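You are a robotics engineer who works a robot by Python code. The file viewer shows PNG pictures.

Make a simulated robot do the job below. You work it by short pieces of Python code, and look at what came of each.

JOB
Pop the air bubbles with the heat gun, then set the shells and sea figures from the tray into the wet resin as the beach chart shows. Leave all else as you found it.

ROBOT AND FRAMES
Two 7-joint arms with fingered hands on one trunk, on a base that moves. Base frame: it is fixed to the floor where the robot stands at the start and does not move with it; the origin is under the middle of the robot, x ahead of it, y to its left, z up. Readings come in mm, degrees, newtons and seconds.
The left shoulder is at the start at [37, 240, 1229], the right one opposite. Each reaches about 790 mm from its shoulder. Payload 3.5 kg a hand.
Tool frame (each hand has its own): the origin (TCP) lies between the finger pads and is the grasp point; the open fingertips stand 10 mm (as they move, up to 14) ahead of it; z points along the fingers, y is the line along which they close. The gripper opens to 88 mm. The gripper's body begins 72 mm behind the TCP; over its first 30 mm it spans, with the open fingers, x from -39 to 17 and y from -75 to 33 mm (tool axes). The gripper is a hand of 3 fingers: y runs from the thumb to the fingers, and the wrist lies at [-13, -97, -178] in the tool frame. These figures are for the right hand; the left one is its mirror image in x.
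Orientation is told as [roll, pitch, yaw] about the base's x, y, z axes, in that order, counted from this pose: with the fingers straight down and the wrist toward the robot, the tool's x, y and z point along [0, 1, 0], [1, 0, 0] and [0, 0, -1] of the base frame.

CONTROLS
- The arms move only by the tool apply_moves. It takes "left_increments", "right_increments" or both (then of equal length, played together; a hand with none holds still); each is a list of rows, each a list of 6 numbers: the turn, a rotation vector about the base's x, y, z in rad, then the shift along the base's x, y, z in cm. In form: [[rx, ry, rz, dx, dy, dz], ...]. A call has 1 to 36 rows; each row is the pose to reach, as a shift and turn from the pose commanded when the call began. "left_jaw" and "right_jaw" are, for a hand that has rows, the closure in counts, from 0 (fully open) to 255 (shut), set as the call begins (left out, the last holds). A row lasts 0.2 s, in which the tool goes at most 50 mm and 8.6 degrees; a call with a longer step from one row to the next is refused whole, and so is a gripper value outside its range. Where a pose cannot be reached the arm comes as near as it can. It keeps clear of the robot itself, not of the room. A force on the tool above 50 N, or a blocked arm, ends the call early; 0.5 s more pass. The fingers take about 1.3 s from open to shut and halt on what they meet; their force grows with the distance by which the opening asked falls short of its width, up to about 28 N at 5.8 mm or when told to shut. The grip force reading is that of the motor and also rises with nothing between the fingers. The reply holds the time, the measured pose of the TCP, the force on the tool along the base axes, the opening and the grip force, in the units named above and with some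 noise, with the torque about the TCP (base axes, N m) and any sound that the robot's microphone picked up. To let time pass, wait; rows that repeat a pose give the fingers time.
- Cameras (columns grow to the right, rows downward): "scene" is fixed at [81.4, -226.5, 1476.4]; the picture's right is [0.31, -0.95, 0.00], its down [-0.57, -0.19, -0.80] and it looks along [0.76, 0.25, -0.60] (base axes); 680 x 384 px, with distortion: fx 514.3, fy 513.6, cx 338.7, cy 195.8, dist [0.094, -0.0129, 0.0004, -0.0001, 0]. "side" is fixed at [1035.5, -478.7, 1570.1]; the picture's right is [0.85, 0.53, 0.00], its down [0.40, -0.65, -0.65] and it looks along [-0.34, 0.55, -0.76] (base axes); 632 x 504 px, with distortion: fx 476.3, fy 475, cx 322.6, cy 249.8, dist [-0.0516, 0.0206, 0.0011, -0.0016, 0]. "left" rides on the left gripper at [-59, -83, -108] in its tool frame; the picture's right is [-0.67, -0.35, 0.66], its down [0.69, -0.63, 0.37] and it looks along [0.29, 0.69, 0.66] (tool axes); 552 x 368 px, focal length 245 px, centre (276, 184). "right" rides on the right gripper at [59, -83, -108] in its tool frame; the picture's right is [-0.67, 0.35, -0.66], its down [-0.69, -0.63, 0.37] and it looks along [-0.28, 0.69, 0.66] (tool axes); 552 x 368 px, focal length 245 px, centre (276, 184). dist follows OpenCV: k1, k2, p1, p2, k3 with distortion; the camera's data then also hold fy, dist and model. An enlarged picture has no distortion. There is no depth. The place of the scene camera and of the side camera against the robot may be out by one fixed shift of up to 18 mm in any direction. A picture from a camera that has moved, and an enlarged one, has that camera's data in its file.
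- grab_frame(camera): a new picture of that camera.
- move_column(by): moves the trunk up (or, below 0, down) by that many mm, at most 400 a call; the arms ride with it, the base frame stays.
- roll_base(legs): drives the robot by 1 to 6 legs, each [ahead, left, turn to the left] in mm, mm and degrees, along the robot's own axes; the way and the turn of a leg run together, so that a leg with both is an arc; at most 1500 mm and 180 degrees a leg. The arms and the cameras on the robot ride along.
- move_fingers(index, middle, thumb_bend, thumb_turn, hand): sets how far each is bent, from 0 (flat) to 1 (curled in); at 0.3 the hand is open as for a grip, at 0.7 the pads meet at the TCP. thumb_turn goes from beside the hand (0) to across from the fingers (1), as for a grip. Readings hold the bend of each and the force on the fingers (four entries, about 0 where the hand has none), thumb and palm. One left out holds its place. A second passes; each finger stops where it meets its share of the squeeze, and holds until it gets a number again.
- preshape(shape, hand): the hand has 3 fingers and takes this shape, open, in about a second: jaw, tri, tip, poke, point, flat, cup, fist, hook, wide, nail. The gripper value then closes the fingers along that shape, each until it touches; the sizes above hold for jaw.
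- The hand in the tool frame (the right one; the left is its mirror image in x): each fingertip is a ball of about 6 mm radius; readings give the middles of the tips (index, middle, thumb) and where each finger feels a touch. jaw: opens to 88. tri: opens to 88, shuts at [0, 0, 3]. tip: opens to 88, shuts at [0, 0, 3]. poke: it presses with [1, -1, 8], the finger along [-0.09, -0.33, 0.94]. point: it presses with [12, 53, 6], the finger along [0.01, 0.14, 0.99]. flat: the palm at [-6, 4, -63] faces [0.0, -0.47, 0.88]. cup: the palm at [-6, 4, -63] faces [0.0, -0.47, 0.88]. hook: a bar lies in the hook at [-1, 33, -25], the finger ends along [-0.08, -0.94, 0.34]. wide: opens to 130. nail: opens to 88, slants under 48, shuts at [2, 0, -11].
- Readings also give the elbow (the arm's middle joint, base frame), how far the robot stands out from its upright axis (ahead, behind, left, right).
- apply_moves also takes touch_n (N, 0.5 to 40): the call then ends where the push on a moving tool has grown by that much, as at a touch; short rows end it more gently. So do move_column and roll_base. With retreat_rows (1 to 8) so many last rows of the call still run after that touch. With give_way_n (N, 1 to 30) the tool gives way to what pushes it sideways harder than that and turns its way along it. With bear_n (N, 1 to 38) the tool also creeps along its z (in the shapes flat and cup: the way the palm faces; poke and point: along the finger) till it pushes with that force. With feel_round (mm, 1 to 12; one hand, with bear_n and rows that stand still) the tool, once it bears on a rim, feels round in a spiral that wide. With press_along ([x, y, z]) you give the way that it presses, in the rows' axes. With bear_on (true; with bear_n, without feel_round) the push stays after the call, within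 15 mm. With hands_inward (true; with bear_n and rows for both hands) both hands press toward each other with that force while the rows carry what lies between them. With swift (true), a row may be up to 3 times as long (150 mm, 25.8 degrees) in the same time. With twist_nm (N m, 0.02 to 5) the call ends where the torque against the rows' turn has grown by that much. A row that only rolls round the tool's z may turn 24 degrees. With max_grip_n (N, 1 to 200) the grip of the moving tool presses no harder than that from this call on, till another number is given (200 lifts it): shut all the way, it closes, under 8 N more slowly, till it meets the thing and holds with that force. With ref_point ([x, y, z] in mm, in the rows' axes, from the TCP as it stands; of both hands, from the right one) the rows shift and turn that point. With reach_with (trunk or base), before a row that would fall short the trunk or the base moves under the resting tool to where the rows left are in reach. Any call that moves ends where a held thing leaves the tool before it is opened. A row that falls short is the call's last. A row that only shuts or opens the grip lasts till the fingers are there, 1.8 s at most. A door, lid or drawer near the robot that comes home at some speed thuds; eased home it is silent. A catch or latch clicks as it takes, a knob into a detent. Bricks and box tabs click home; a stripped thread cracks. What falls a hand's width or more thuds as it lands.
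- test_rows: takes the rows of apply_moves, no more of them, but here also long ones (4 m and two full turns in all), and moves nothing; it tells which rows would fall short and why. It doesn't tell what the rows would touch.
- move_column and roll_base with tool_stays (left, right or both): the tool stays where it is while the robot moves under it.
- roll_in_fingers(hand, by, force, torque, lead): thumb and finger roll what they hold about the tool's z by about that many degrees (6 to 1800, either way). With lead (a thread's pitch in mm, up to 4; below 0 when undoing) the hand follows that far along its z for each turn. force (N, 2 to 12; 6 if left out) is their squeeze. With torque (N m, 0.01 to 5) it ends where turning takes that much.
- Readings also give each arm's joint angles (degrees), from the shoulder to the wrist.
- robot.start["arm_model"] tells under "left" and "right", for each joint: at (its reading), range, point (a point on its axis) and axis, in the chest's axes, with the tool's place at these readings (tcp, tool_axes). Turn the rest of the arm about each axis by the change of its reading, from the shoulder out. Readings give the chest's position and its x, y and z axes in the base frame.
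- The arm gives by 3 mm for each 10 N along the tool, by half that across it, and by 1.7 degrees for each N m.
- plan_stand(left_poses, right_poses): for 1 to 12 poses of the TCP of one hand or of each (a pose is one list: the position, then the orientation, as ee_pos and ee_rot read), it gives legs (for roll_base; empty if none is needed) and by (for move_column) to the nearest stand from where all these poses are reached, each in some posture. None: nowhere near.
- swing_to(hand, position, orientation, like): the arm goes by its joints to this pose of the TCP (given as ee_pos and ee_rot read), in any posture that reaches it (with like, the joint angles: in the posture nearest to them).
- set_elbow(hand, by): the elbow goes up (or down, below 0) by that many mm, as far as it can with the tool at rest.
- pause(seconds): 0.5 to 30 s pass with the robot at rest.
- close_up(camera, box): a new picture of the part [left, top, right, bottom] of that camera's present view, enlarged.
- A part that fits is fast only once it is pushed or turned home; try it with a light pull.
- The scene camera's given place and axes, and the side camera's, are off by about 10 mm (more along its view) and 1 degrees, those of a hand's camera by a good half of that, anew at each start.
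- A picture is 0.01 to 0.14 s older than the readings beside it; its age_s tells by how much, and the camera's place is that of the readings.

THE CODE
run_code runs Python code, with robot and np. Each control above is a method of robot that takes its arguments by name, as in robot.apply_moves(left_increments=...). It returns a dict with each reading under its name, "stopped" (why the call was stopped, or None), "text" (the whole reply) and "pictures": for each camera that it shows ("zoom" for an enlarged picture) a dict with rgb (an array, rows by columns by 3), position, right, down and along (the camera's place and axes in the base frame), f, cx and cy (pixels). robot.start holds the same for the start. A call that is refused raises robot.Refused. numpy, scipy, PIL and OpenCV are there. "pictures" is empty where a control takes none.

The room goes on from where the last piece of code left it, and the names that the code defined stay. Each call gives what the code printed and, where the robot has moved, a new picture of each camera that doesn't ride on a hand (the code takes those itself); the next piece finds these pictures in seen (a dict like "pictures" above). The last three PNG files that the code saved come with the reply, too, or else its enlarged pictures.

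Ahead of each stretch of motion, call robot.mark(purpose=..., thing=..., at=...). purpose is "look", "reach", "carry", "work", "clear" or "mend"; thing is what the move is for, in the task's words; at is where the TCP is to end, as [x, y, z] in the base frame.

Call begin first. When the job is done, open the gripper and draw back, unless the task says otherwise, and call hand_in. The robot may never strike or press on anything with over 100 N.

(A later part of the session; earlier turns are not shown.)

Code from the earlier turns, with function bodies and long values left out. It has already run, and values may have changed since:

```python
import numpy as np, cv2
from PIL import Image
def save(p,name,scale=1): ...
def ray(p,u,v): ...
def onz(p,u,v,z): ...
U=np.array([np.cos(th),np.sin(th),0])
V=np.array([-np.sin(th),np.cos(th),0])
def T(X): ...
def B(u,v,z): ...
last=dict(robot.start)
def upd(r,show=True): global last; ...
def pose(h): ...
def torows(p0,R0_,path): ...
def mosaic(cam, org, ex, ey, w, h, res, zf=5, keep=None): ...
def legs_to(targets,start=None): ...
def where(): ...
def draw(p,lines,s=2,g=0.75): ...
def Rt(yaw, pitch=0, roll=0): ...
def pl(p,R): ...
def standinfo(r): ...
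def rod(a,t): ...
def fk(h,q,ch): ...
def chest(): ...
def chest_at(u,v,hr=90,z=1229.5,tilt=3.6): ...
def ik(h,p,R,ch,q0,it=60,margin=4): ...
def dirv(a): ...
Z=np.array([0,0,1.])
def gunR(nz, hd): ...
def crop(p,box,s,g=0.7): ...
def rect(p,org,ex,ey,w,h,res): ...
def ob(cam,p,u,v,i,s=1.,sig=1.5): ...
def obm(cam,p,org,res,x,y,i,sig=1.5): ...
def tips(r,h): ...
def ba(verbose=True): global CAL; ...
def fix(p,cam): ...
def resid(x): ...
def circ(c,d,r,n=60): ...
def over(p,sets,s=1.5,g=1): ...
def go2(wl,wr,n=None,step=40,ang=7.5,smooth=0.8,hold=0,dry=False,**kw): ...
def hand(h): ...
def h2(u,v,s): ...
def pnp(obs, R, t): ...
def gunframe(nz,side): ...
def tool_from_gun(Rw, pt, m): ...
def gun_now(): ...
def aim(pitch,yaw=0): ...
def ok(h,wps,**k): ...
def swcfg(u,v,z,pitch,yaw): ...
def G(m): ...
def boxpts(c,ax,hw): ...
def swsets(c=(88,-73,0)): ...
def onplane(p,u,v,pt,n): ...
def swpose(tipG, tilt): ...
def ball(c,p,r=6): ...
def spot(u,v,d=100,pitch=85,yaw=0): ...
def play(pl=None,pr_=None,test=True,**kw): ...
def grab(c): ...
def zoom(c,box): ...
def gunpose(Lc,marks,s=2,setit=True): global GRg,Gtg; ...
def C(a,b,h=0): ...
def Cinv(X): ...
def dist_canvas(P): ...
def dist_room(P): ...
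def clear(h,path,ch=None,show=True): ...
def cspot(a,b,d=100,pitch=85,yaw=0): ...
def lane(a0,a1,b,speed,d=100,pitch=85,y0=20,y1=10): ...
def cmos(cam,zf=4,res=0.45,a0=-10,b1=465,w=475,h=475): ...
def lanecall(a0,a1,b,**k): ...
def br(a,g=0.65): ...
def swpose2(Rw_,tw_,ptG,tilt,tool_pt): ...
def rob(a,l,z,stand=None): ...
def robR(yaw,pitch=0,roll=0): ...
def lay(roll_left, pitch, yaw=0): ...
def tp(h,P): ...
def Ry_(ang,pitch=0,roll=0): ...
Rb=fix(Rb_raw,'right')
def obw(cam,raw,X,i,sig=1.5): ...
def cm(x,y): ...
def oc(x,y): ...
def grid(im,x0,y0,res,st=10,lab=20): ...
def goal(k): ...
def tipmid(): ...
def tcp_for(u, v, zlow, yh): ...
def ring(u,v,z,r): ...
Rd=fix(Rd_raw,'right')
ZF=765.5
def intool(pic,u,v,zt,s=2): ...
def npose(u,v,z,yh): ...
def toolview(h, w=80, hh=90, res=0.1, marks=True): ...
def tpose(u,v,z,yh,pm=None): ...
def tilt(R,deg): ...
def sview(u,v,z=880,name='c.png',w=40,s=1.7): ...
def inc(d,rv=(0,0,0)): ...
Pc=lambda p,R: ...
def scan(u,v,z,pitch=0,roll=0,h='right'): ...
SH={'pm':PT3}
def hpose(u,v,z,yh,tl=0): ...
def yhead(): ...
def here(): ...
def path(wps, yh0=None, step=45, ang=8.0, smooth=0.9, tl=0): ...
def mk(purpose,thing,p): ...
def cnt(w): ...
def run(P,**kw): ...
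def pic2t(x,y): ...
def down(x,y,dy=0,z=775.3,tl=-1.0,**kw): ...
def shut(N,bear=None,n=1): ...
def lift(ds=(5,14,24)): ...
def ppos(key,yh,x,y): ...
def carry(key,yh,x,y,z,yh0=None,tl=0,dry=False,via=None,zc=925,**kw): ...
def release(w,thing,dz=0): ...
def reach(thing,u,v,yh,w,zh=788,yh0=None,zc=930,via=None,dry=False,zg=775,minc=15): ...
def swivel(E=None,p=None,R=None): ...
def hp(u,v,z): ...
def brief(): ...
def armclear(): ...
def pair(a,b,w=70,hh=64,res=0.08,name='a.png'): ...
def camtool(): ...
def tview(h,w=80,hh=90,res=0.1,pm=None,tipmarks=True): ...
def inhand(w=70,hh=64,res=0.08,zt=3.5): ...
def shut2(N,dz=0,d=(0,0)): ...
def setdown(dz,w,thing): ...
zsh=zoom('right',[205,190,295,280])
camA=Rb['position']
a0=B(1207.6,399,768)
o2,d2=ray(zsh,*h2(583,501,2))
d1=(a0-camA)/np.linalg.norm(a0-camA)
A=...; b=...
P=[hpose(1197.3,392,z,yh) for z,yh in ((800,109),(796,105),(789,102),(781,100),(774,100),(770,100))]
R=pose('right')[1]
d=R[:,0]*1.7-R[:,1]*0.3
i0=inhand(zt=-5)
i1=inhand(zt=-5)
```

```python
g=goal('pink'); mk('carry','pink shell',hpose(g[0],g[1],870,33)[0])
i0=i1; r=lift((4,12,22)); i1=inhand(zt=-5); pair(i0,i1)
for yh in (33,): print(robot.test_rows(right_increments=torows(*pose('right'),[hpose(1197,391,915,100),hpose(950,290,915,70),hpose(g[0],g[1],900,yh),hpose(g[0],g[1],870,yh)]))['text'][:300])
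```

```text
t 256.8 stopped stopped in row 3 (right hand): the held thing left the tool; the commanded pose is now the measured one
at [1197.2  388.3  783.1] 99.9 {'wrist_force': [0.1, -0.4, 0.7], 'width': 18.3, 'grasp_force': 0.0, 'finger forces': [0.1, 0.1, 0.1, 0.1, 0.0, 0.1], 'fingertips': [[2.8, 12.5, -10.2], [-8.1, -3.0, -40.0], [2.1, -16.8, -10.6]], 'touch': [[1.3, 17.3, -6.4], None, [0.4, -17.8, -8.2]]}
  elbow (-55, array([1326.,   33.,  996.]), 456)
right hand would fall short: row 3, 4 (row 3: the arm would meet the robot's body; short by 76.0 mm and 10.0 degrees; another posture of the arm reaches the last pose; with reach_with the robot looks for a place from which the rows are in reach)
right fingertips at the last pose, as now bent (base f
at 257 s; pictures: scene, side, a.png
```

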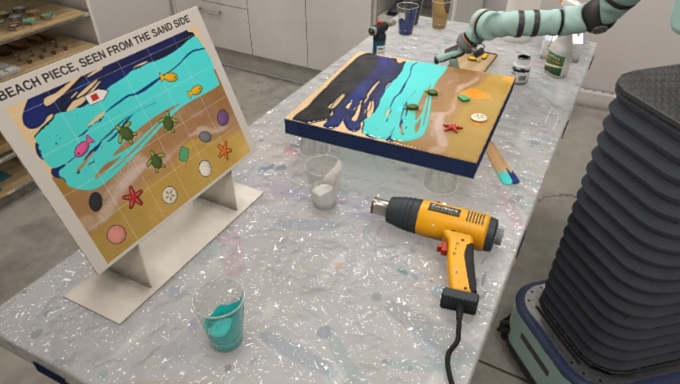

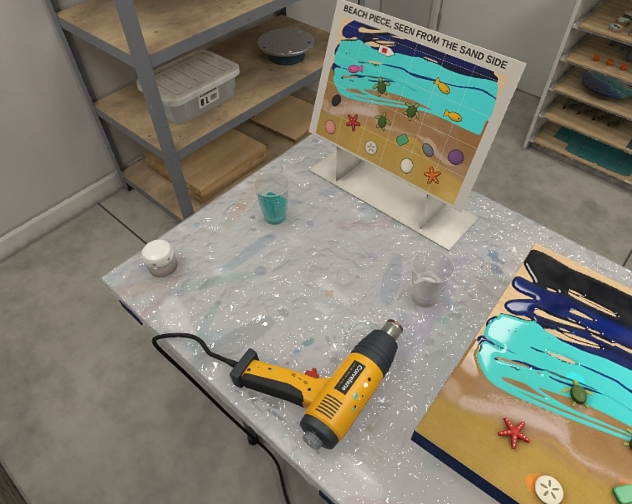

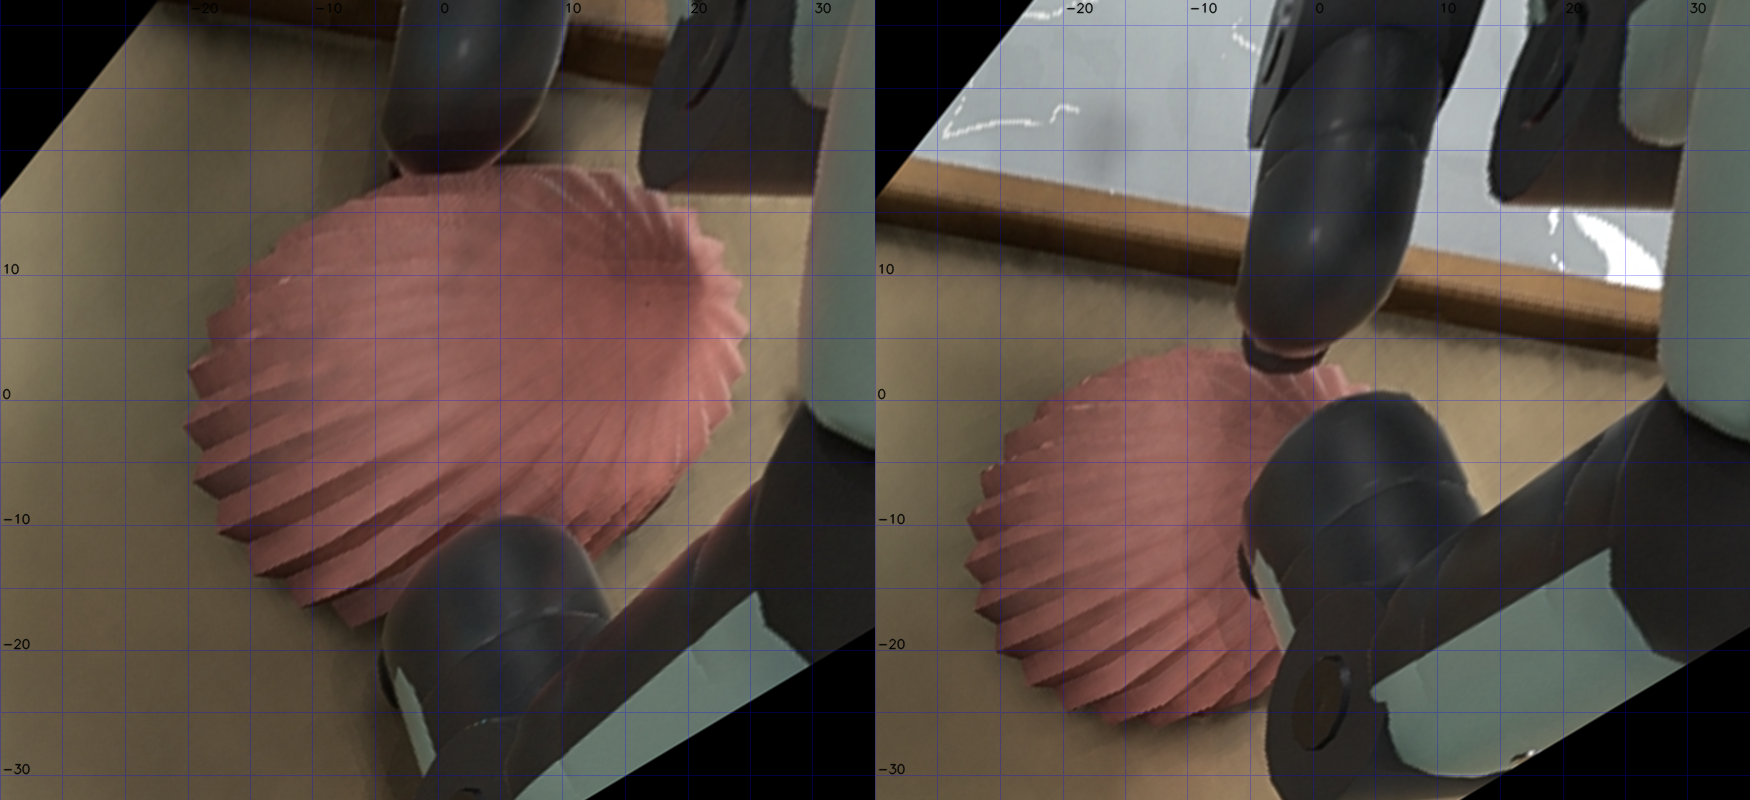

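```python
mk('reach','black pebble',hpose(1244.3,397.5,764,82)[0])
P=path([(1215,392,788,94),(1244.3,397.5,781,82),(1244.3,397.5,775,82)],step=25); clear('right',P+[hpose(1244.3,397.5,763,82)])
r=run(P,right_jaw=cnt(27))
Image.fromarray(tview(ZF+8.5,pm=SH['pm'],tipmarks=False)).save('a.png'); print('z by camera',camtool()[0][2])
zs4=zoom('right',[90,40,250,200]); save(zs4,'b.png',2); save(grab('right'),'c.png',2)
```

```text
right {'wrist': (99, 'canvas', 4), 'flange': (79, 'table', 4), 'cam': (36, 'canvas', 0), 'knuckles': (47, 'table', 4), 'forearm(low elbow)': (44, 'canvas', 4), 'elbow(low)': (55, 'sprayh1', 0)}
t 258.7 stopped None
at [1243.9  399.3  773.6] 82.1 {'wrist_force': [0.6, 0.3, -0.9], 'width': 26.3, 'grasp_force': 0.1, 'finger forces': [0.1, 0.0, 0.0, 0.1, 0.0, 0.0], 'fingertips': [[2.6, 20.0, -9.5], [-8.1, -3.0, -40.0], [0.9, -19.4, -11.1]], 'touch': [[1.3, 17.3, -6.4], None, [0.4, -17.8, -8.2]]}
  elbow (-48, array([1310.,   27.,  982.]), 469)
z by camera 775.226147914555
at 259 s; pictures: scene, side, a.png, b.png, c.png
```

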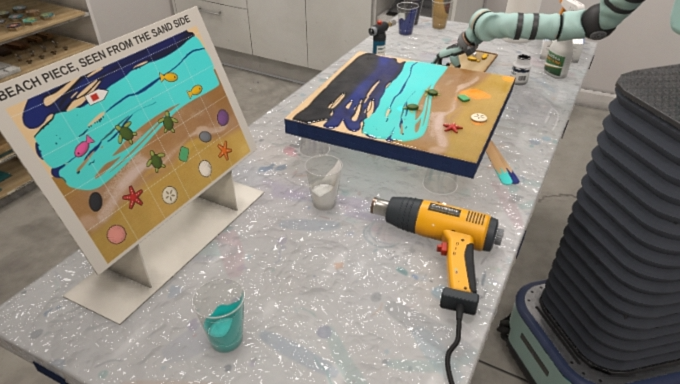

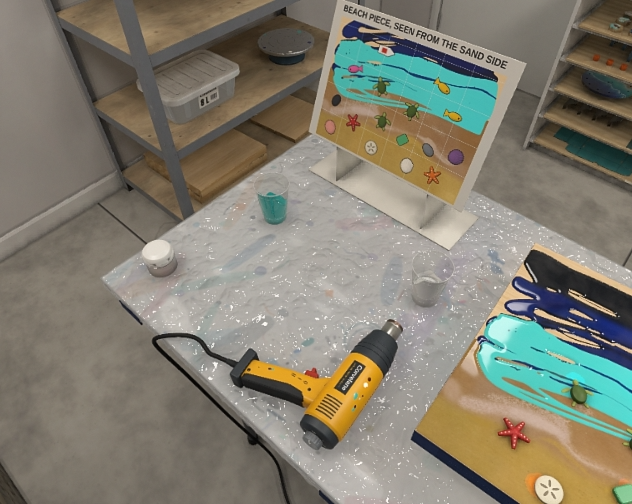

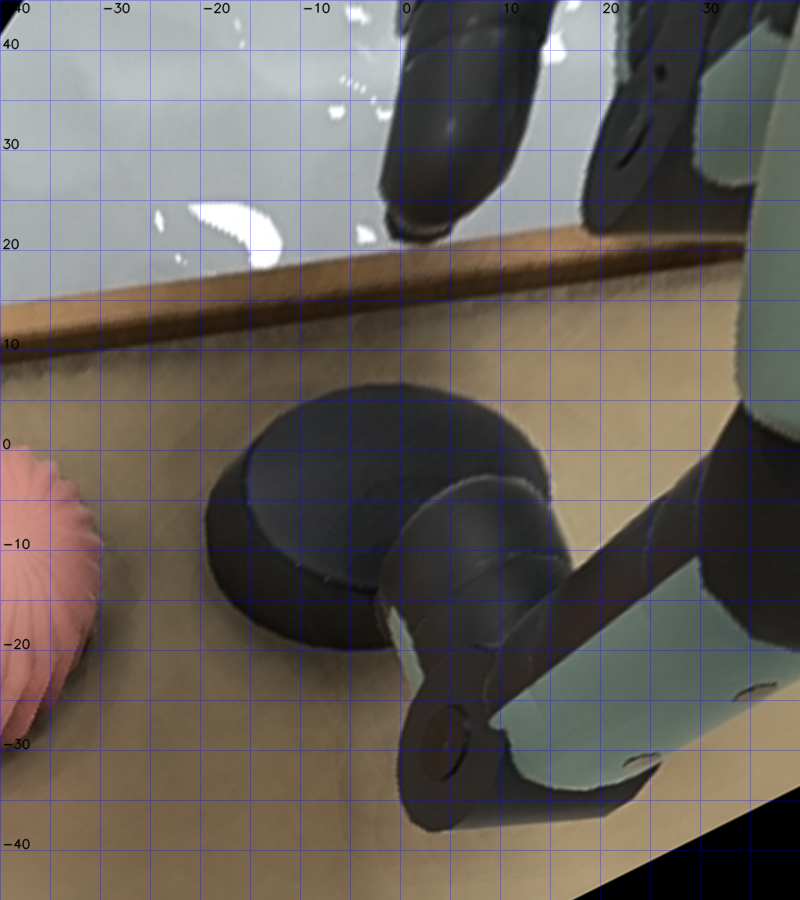

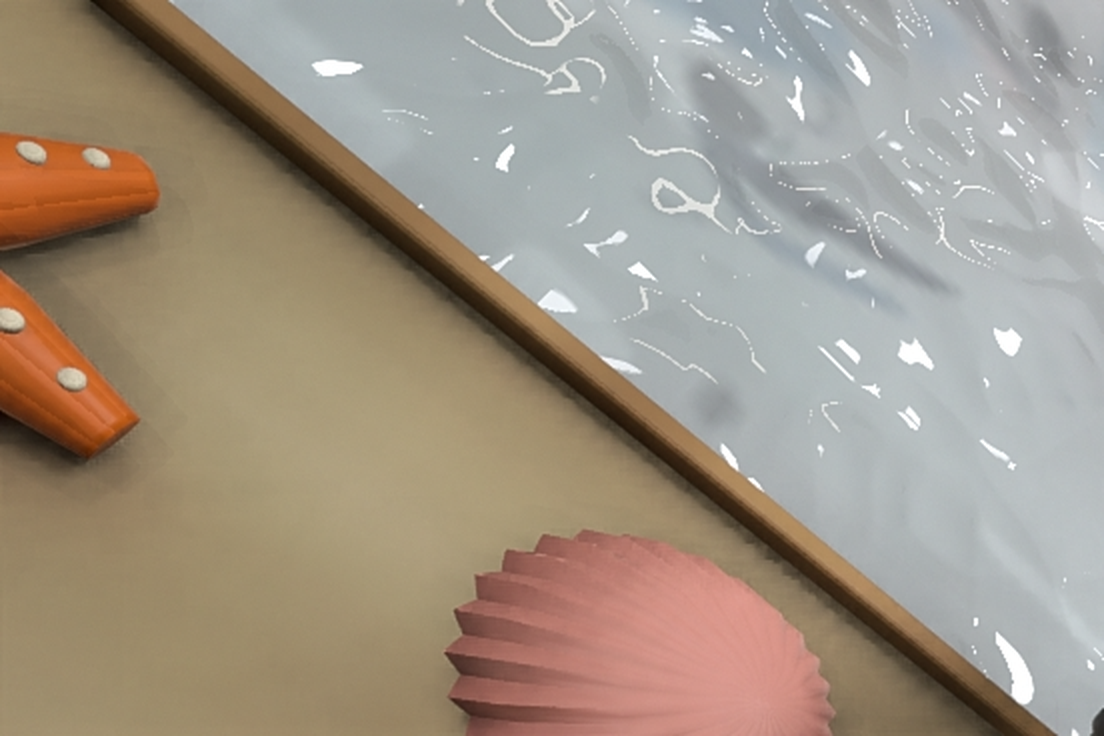

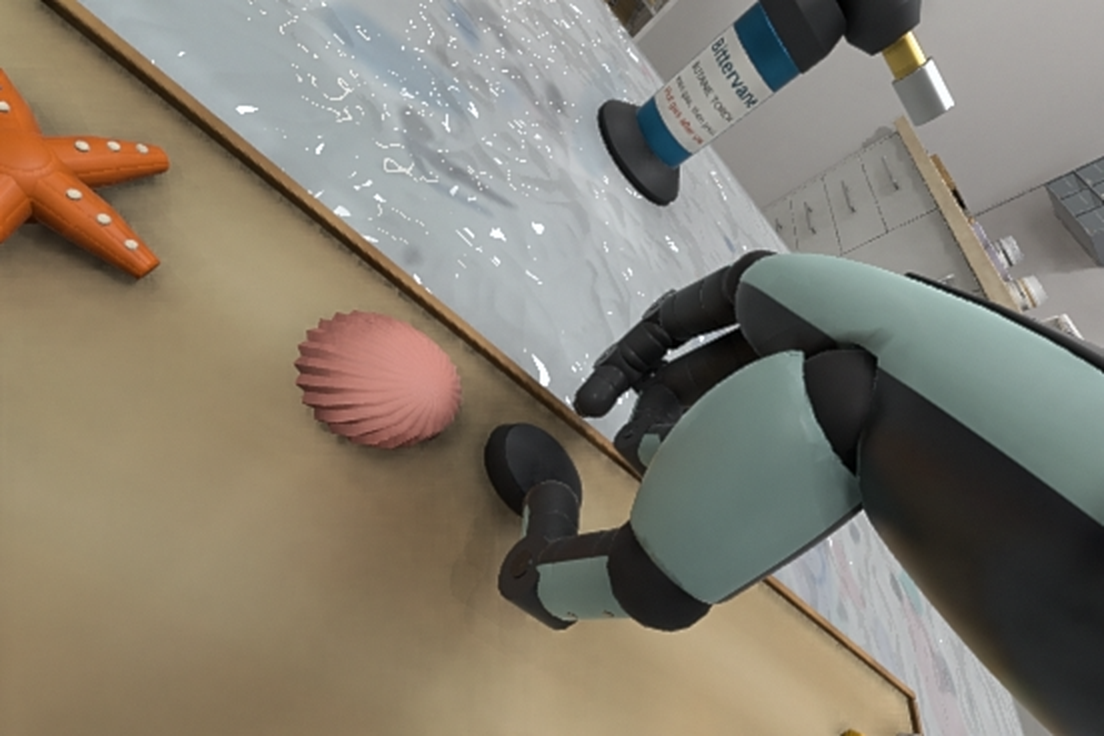

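```python
r=down(0.8,-3.0,0,z=762.0,tl=0)
r=shut(1.5,bear=1.5,n=2); i0=inhand(zt=-11.5)
g=goal('bpeb'); mk('carry','black pebble',hpose(g[0],g[1],870,156)[0])
r=lift((4,12,22)); i1=inhand(zt=-11.5); pair(i0,i1)
```

```text
t 259.7 stopped None
at [1244.   395.4  764.7] 82.0 {'wrist_force': [0.8, 1.2, 5.0], 'width': 27.6, 'grasp_force': 0.2, 'finger forces': [4.7, 0.1, 0.0, 0.0, 0.0, 0.2], 'fingertips': [[0.7, 19.9, -11.1], [-8.1, -3.0, -40.0], [0.9, -19.4, -11.1]], 'touch': [[4.2, 24.4, -3.8], None, None]}
  elbow (-48, array([1308.,   22.,  979.]), 472)
t 260.8 stopped None
at [1244.   397.3  763. ] 81.9 {'wrist_force': [0.4, -1.1, 0.6], 'width': 19.9, 'grasp_force': 1.3, 'finger forces': [1.0, 0.0, 0.1, 0.0, 1.4, 0.0], 'fingertips': [[2.1, 14.9, -10.7], [-7.8, -2.9, -41.5], [0.7, -17.6, -11.4]], 'touch': [[2.3, 10.3, -9.9], None, [2.5, -12.7, -9.7]]}
  elbow (-48, array([1311.,   23.,  981.]), 474)
t 261.8 stopped None
at [1243.7  395.7  786.2] 81.9 {'wrist_force': [0.2, -0.1, -0.3], 'width': 19.7, 'grasp_force': 1.5, 'finger forces': [1.1, 0.0, 0.0, 0.1, 1.1, 0.0], 'fingertips': [[2.3, 14.8, -9.8], [-7.8, -2.9, -41.5], [0.7, -17.6, -11.4]], 'touch': [[1.9, 9.9, -8.7], None, [1.8, -12.0, -9.4]]}
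  elbow (-48, array([1315.,   23.,  985.]), 459)
at 262 s; pictures: scene, side, a.png
```

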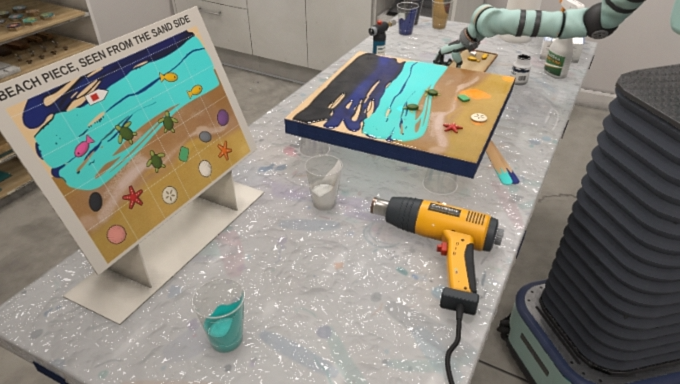

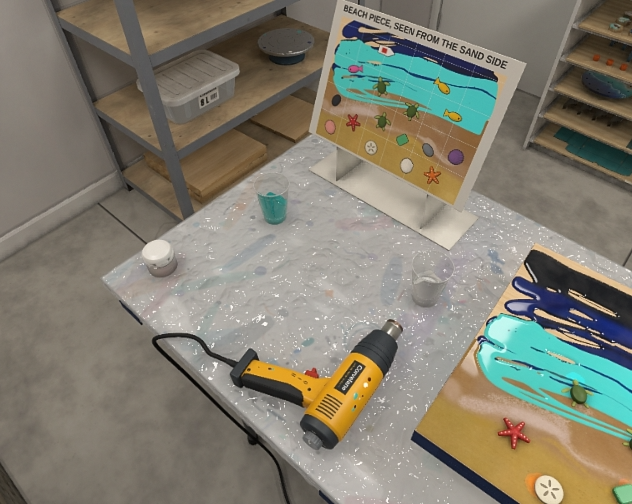

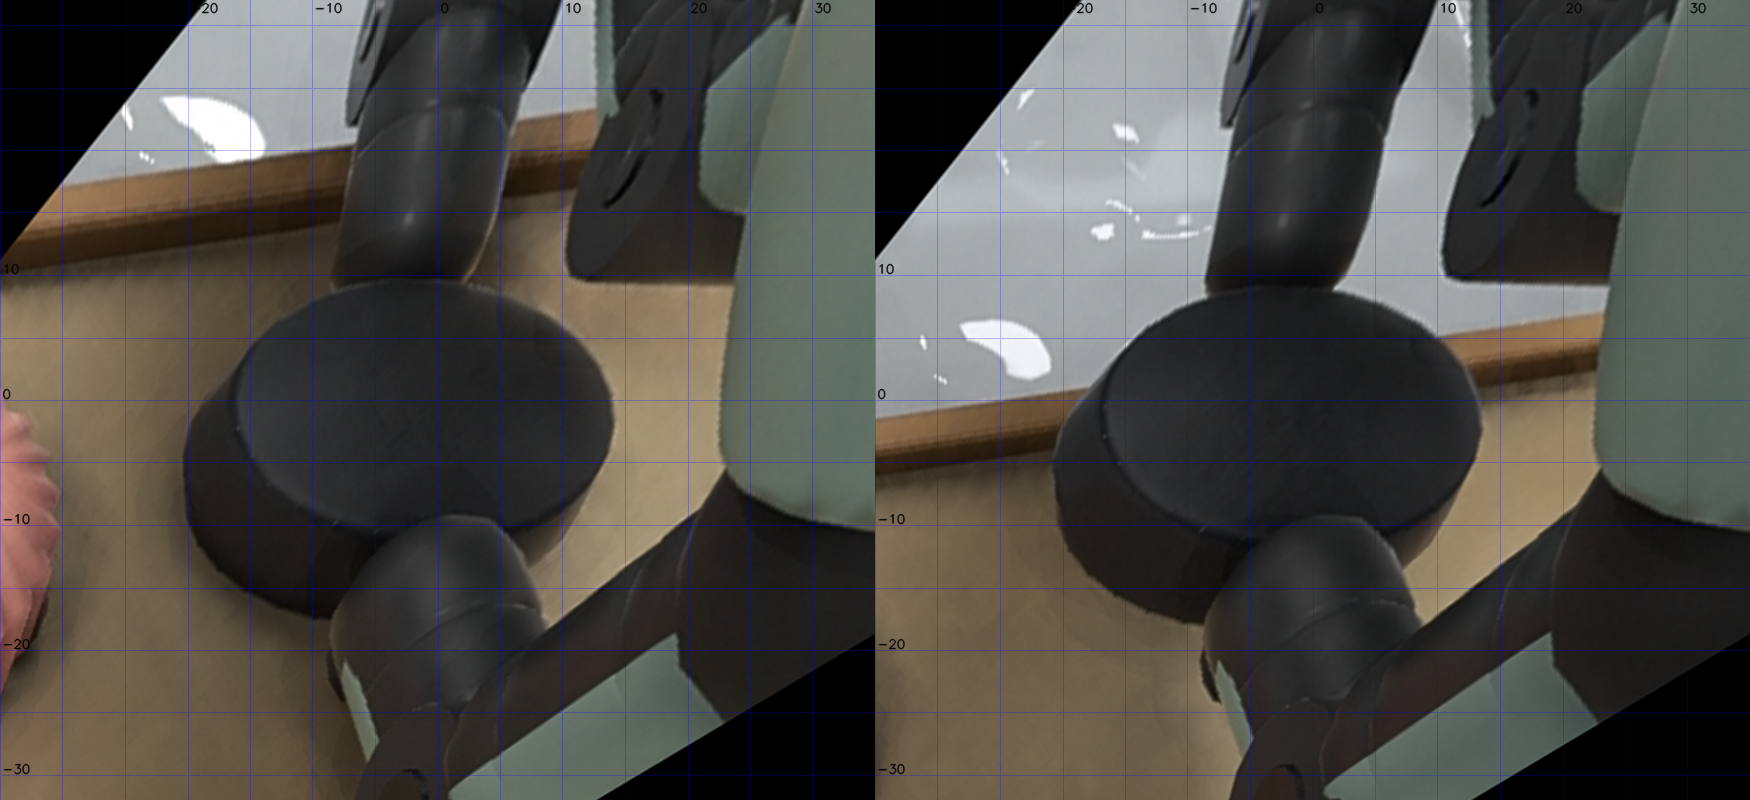

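```python
r=upd(robot.apply_moves(right_increments=[[0]*6]*4,max_grip_n=5)); brief(); i0=inhand(zt=-11.5)
if last['right_grasp_force']>1: r=upd(robot.pause(seconds=1.0)); brief()
i1=inhand(zt=-11.5); pair(i0,i1)
```

```text
t 262.7 stopped None
at [1243.7  395.8  785.9] 81.9 {'wrist_force': [0.2, -0.1, 0.5], 'width': 18.2, 'grasp_force': 4.8, 'finger forces': [5.3, 0.1, 0.0, 0.0, 5.3, 0.0], 'fingertips': [[2.3, 14.8, -9.8], [-8.5, -2.5, -46.8], [1.8, -17.4, -11.8]], 'touch': [[1.6, 10.8, -8.5], None, [0.1, -11.5, -7.7]]}
  elbow (-48, array([1315.,   23.,  985.]), 459)
t 263.7 stopped None
at [1243.7  395.8  785.9] 81.9 {'wrist_force': [0.1, 0.8, 0.2], 'width': 18.2, 'grasp_force': 4.8, 'finger forces': [5.3, 0.0, 0.1, 0.0, 5.4, 0.0], 'fingertips': [[2.3, 14.8, -9.8], [-8.7, -2.3, -48.3], [1.8, -17.4, -11.8]], 'touch': [[1.7, 11.1, -7.8], None, [-0.1, -11.8, -7.0]]}
  elbow (-48, array([1315.,   23.,  985.]), 459)
at 264 s; pictures: scene, side, a.png
```

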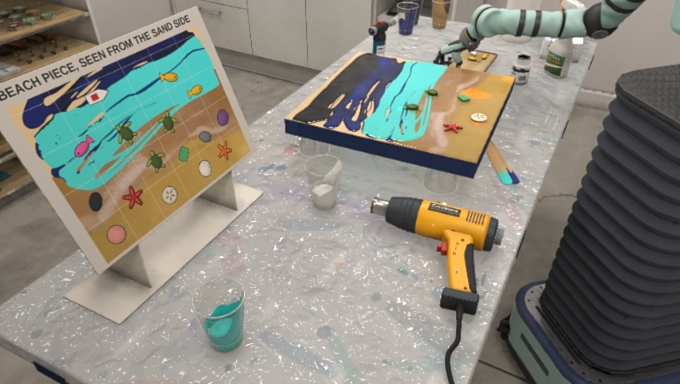

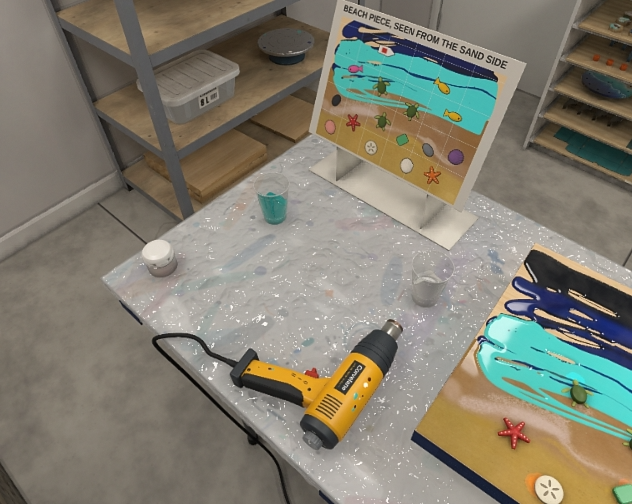

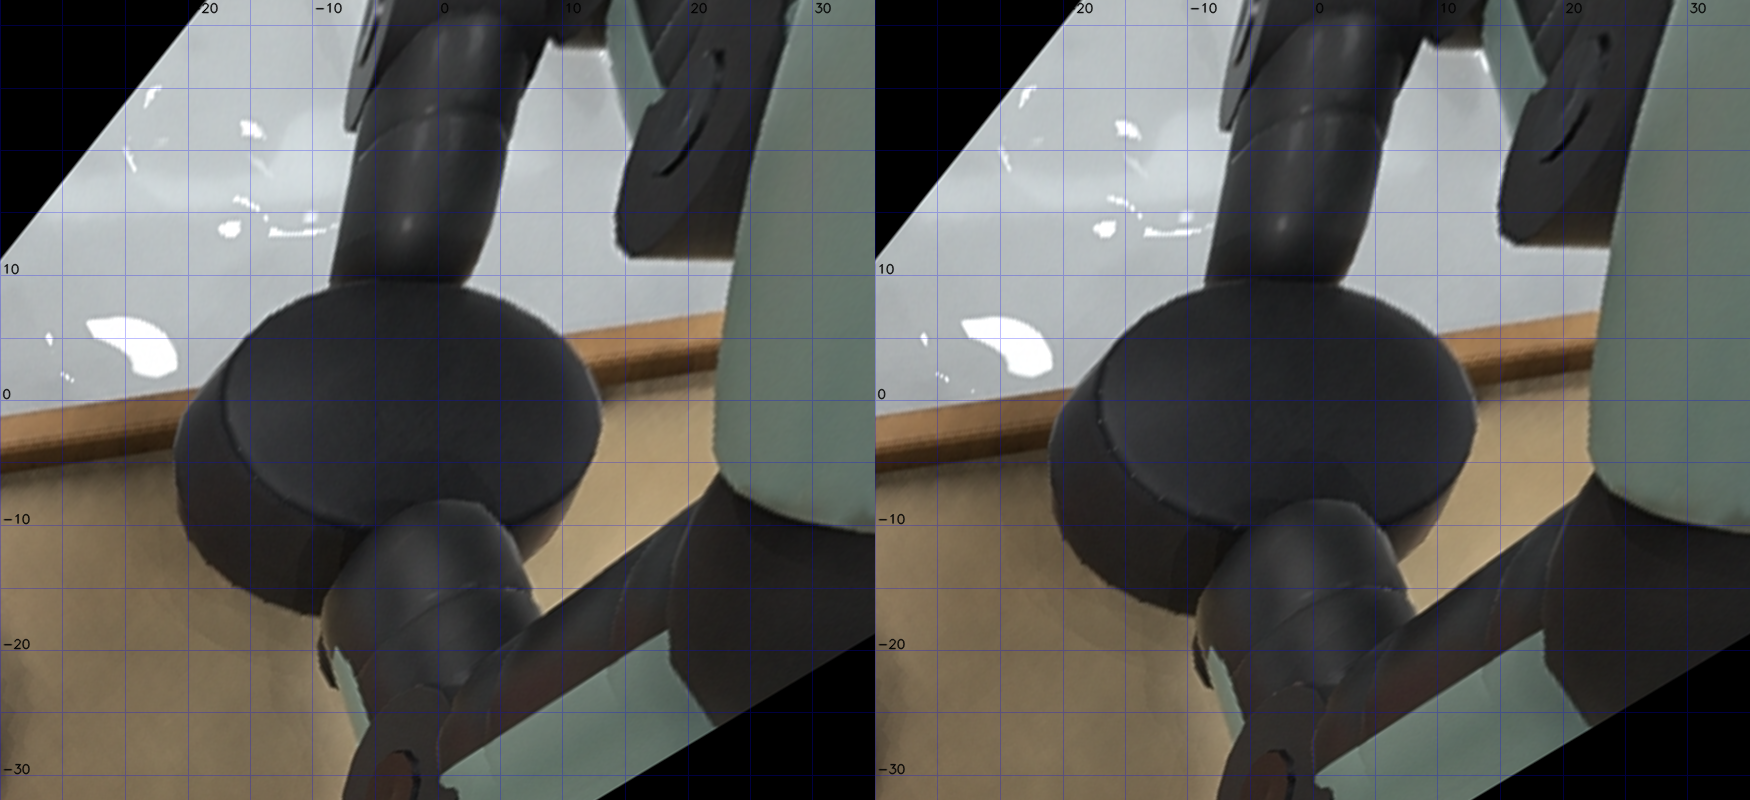

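```python
i0=inhand(zt=-11.5)
r=carry('bpeb',157,-2,-0.5,875.5,zc=915)
i1=inhand(zt=-11.5); pair(i0,i1); z_=sview(*(here()+[0,0,8]),w=35); print('z by camera',camtool()[0][2])
```

```text
right {'wrist': (123, 'canvas', 0), 'flange': (80, 'canvas', 20), 'cam': (60, 'canvas', 0), 'knuckles': (48, 'canvas', 20), 'forearm(low elbow)': (50, 'sprayh1', 3), 'elbow(low)': (38, 'sprayh1', 3)}
21 every row is in reach
t 269.0 stopped None
at [704.4 257.9 874.4] 157.2 {'wrist_force': [0.5, 0.6, 0.0], 'width': 17.6, 'grasp_force': 4.7, 'finger forces': [5.5, 0.0, 0.1, 0.0, 5.6, 0.0], 'fingertips': [[2.2, 14.5, -9.5], [-8.7, -2.3, -48.3], [2.9, -17.4, -10.4]], 'touch': [[1.9, 11.1, -7.6], None, [1.1, -12.1, -8.1]]}
  elbow (-36, array([1063.,  136., 1009.]), 489)
z by camera 875.2961601812029
at 269 s; pictures: scene, side, a.png, c.png
```

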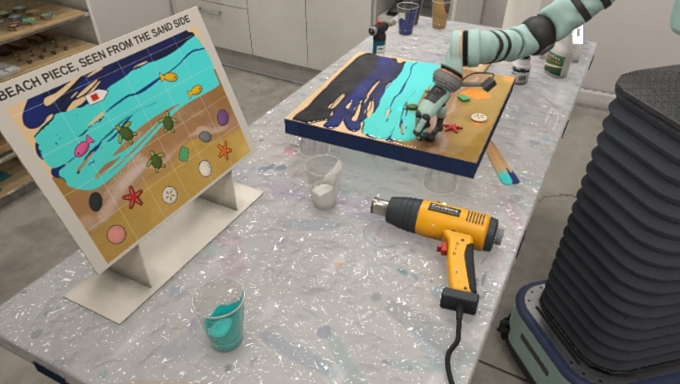

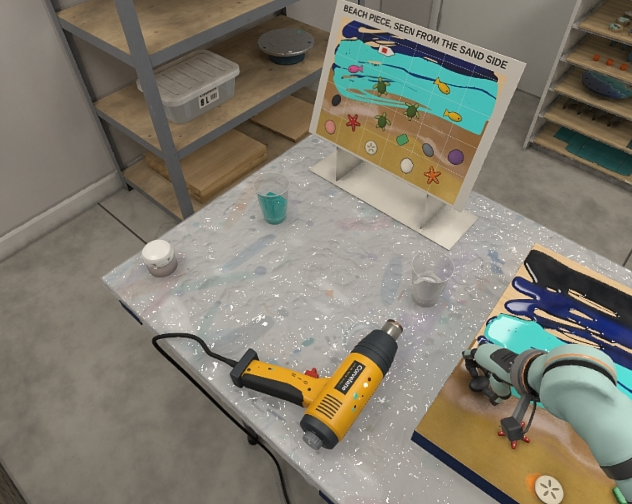

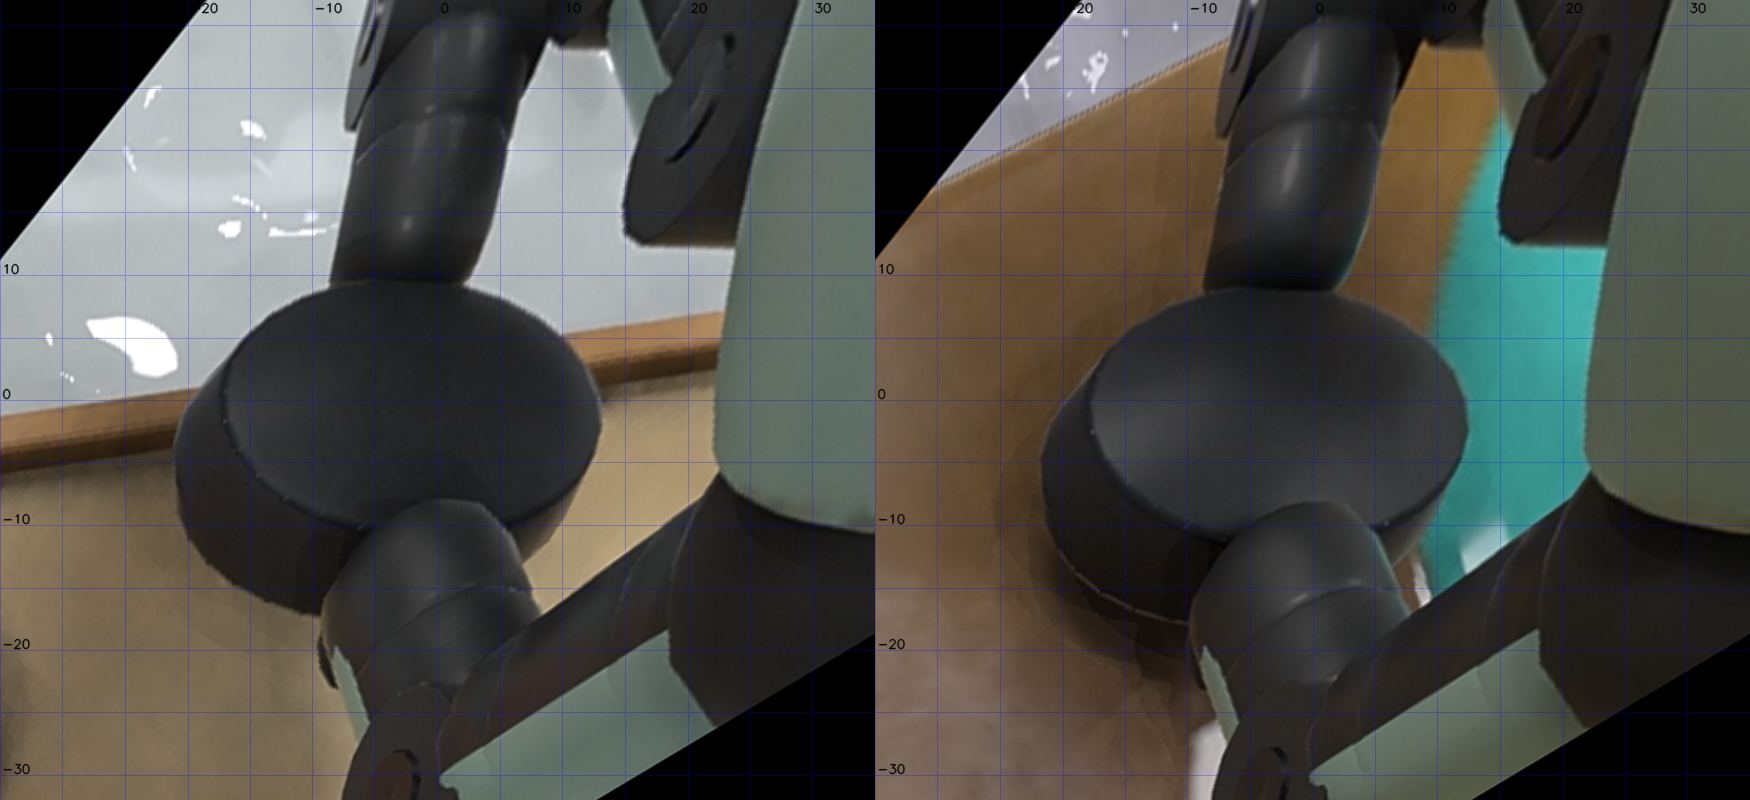

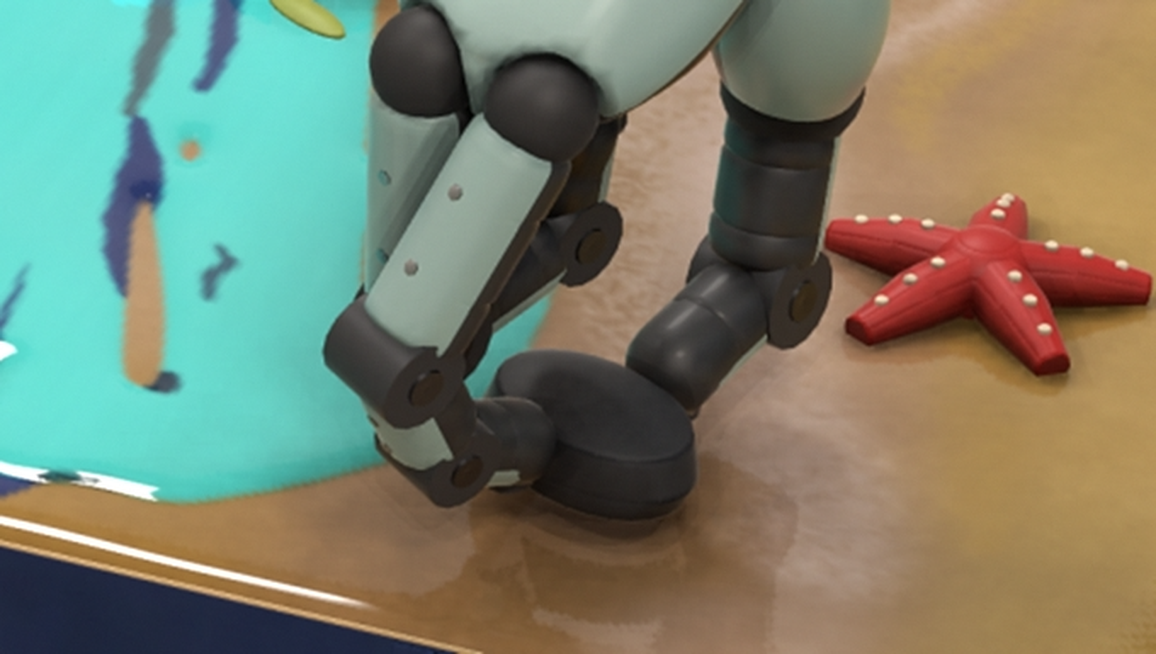

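```python
setdown(3.0,28,'black pebble')
Image.fromarray(tview(878,pm=SH['pm'],tipmarks=False)).save('b.png')
u0,v0,z0=here()
P=path([(u0,v0,897,157),(740,266,915,151),(1250,360,915,62),(1470,384,840,35),(1487,387,815,33)]); c=clear('right',P); print(len(P),tp('right',P))
mk('reach','boat',hpose(1487,387,772,33)[0])
r=run(P,right_jaw=cnt(21)); print(armclear())
Image.fromarray(tview(ZF+15,pm=SH['pm'],tipmarks=False)).save('a.png'); z_=sview(1480,385,790,w=30)
```

```text
t 269.9 stopped None
at [705.2 258.6 871.4] 157.3 {'wrist_force': [-0.3, 0.7, 0.1], 'width': 17.5, 'grasp_force': 5.5, 'finger forces': [5.8, 0.0, 0.0, 0.0, 5.9, 0.1], 'fingertips': [[2.2, 14.5, -9.5], [-8.7, -2.3, -48.3], [2.1, -16.4, -11.1]], 'touch': [[2.3, 11.1, -8.4], None, [1.0, -12.0, -7.5]]}
  elbow (-37, array([1065.,  136., 1010.]), 490)
t 271.0 stopped None
at [705.2 258.6 871.5] 157.3 {'wrist_force': [-0.6, 0.3, -0.7], 'width': 26.5, 'grasp_force': 0.1, 'finger forces': [0.0, 0.0, 0.0, 0.0, 0.0, 0.1], 'fingertips': [[1.9, 19.3, -10.0], [-8.3, -3.6, -42.5], [1.6, -19.8, -11.0]], 'touch': [[2.3, 11.1, -8.4], None, [1.0, -12.0, -7.5]]}
  elbow (-37, array([1065.,  136., 1010.]), 490)
right {'wrist': (120, 'sprayh3', 20), 'flange': (96, 'canvas', 0), 'cam': (112, 'canvas', 0), 'knuckles': (64, 'canvas', 0), 'forearm(low elbow)': (30, 'sprayh1', 19), 'elbow(low)': (41, 'sprayh1', 20)}
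21 every row is in reach
t 276.0 stopped None
at [1488.9  384.5  815.4] 33.2 {'wrist_force': [0.2, 0.1, 0.3], 'width': 21.8, 'grasp_force': 0.0, 'finger forces': [0.1, 0.1, 0.1, 0.1, 0.1, 0.0], 'fingertips': [[2.0, 17.1, -11.6], [-8.1, -3.8, -39.3], [1.1, -17.0, -12.3]], 'touch': [[2.3, 11.1, -8.4], None, [1.0, -12.0, -7.5]]}
  elbow (-52, array([1359.,   42., 1026.]), 523)
{'sprayh1': 23, 'sprayh2': 32, 'sprayh3': 46}
at 276 s; pictures: scene, side, b.png, a.png, c.png
```

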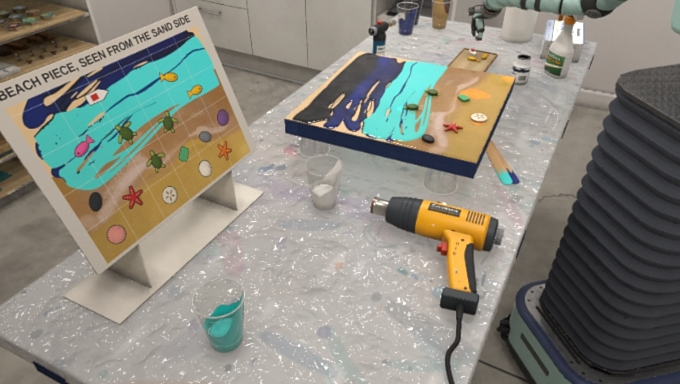

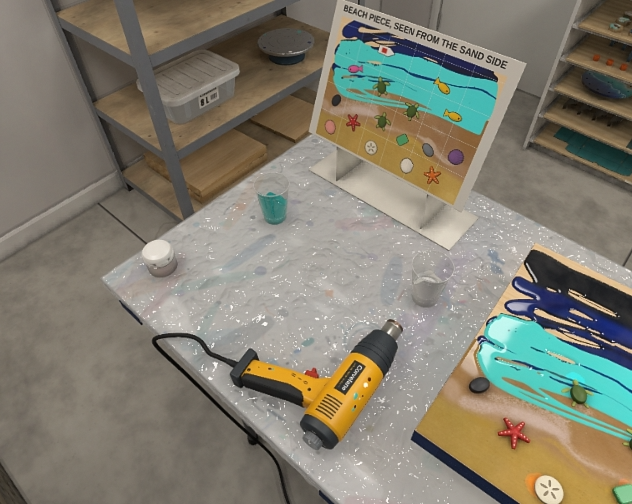

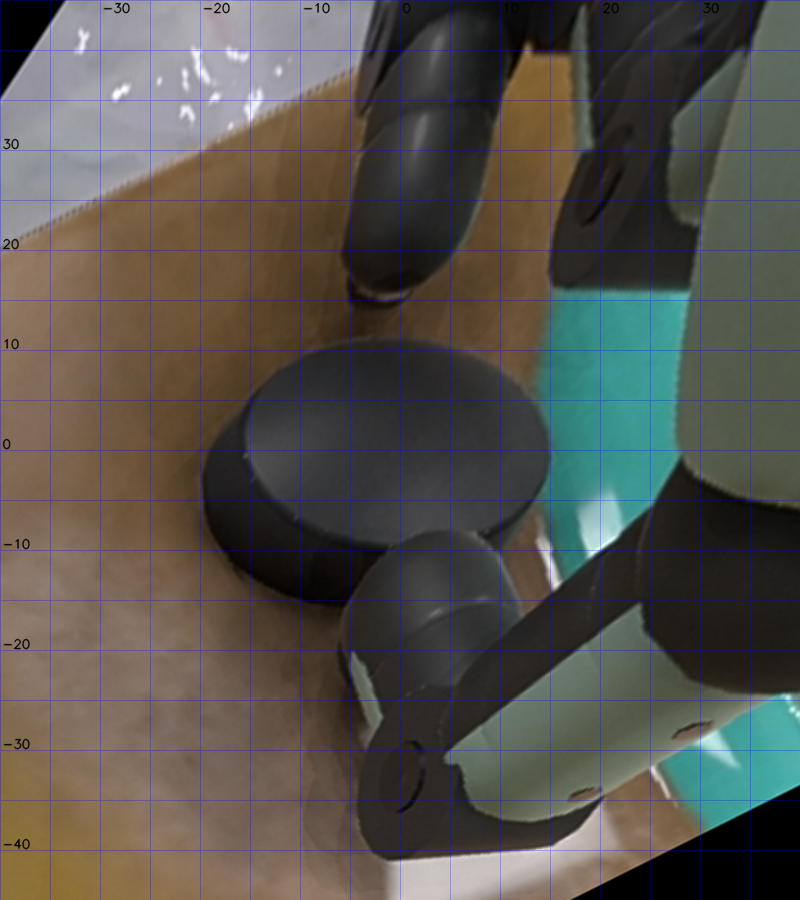

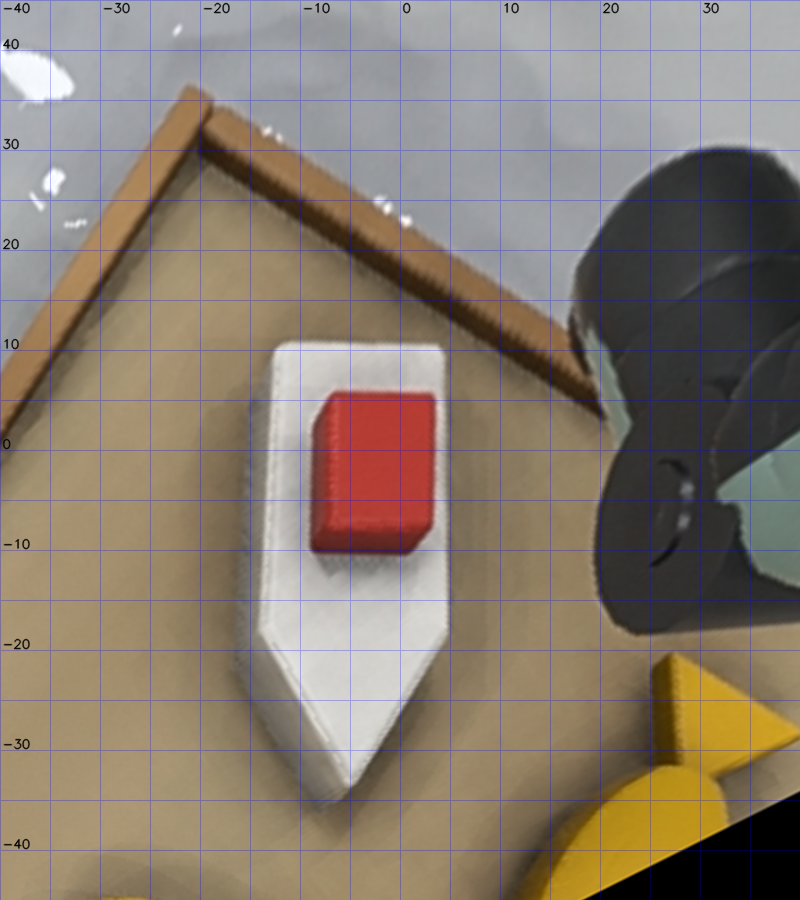

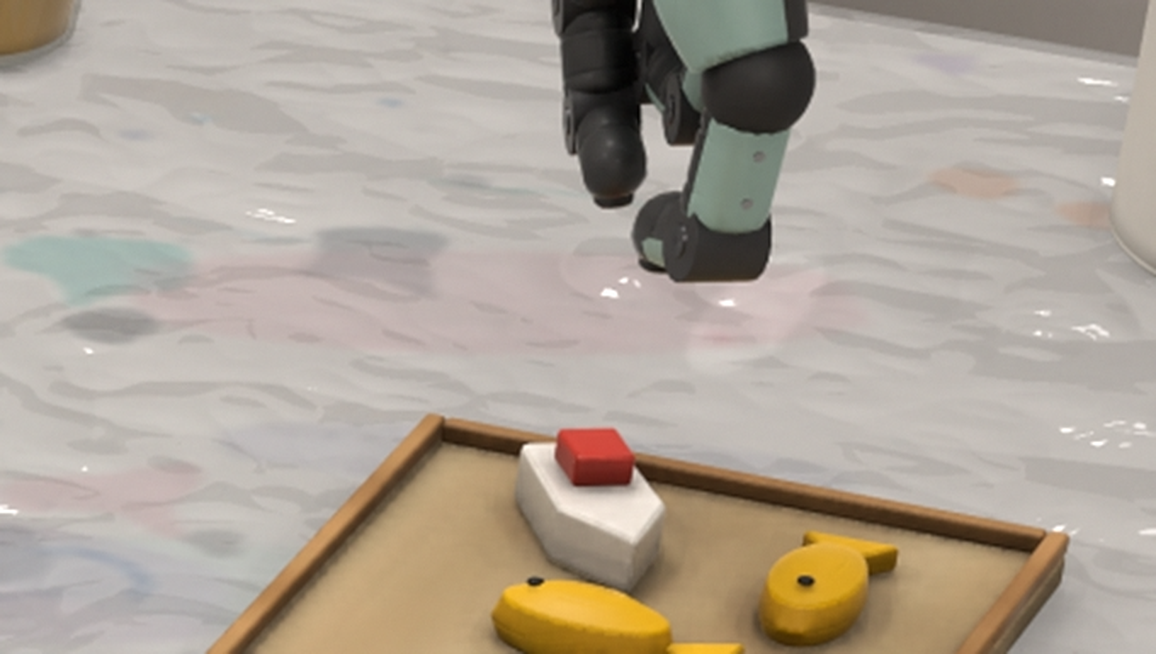

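```python
u,v=pic2t(0.9,0); yh=yhead()-1.3
r=run([hpose(u,v,z,yh) for z in (806,792,781,775,773)],right_jaw=cnt(17)); print(armclear(),'z by camera',camtool()[0][2])
Image.fromarray(tview(ZF+14.5,pm=SH['pm'],tipmarks=False,w=60,hh=70,res=0.08)).save('a.png'); z_=sview(1485,385,785,w=22)
```

```text
t 277.5 stopped None
at [1487.8  385.7  777.2] 31.7 {'wrist_force': [0.0, -1.3, 6.5], 'width': 17.1, 'grasp_force': 0.0, 'finger forces': [0.0, 0.1, 0.0, 0.0, 6.9, 0.1], 'fingertips': [[1.9, 15.5, -9.9], [-7.0, -2.6, -39.9], [0.3, -14.4, -12.3]], 'touch': [None, None, [-1.2, -9.1, -7.5]]}
  elbow (-51, array([1342.,   53., 1018.]), 544)
{'sprayh1': 32, 'sprayh2': 41, 'sprayh3': 54} z by camera 777.9872813194637
at 277 s; pictures: scene, side, a.png, c.png
```

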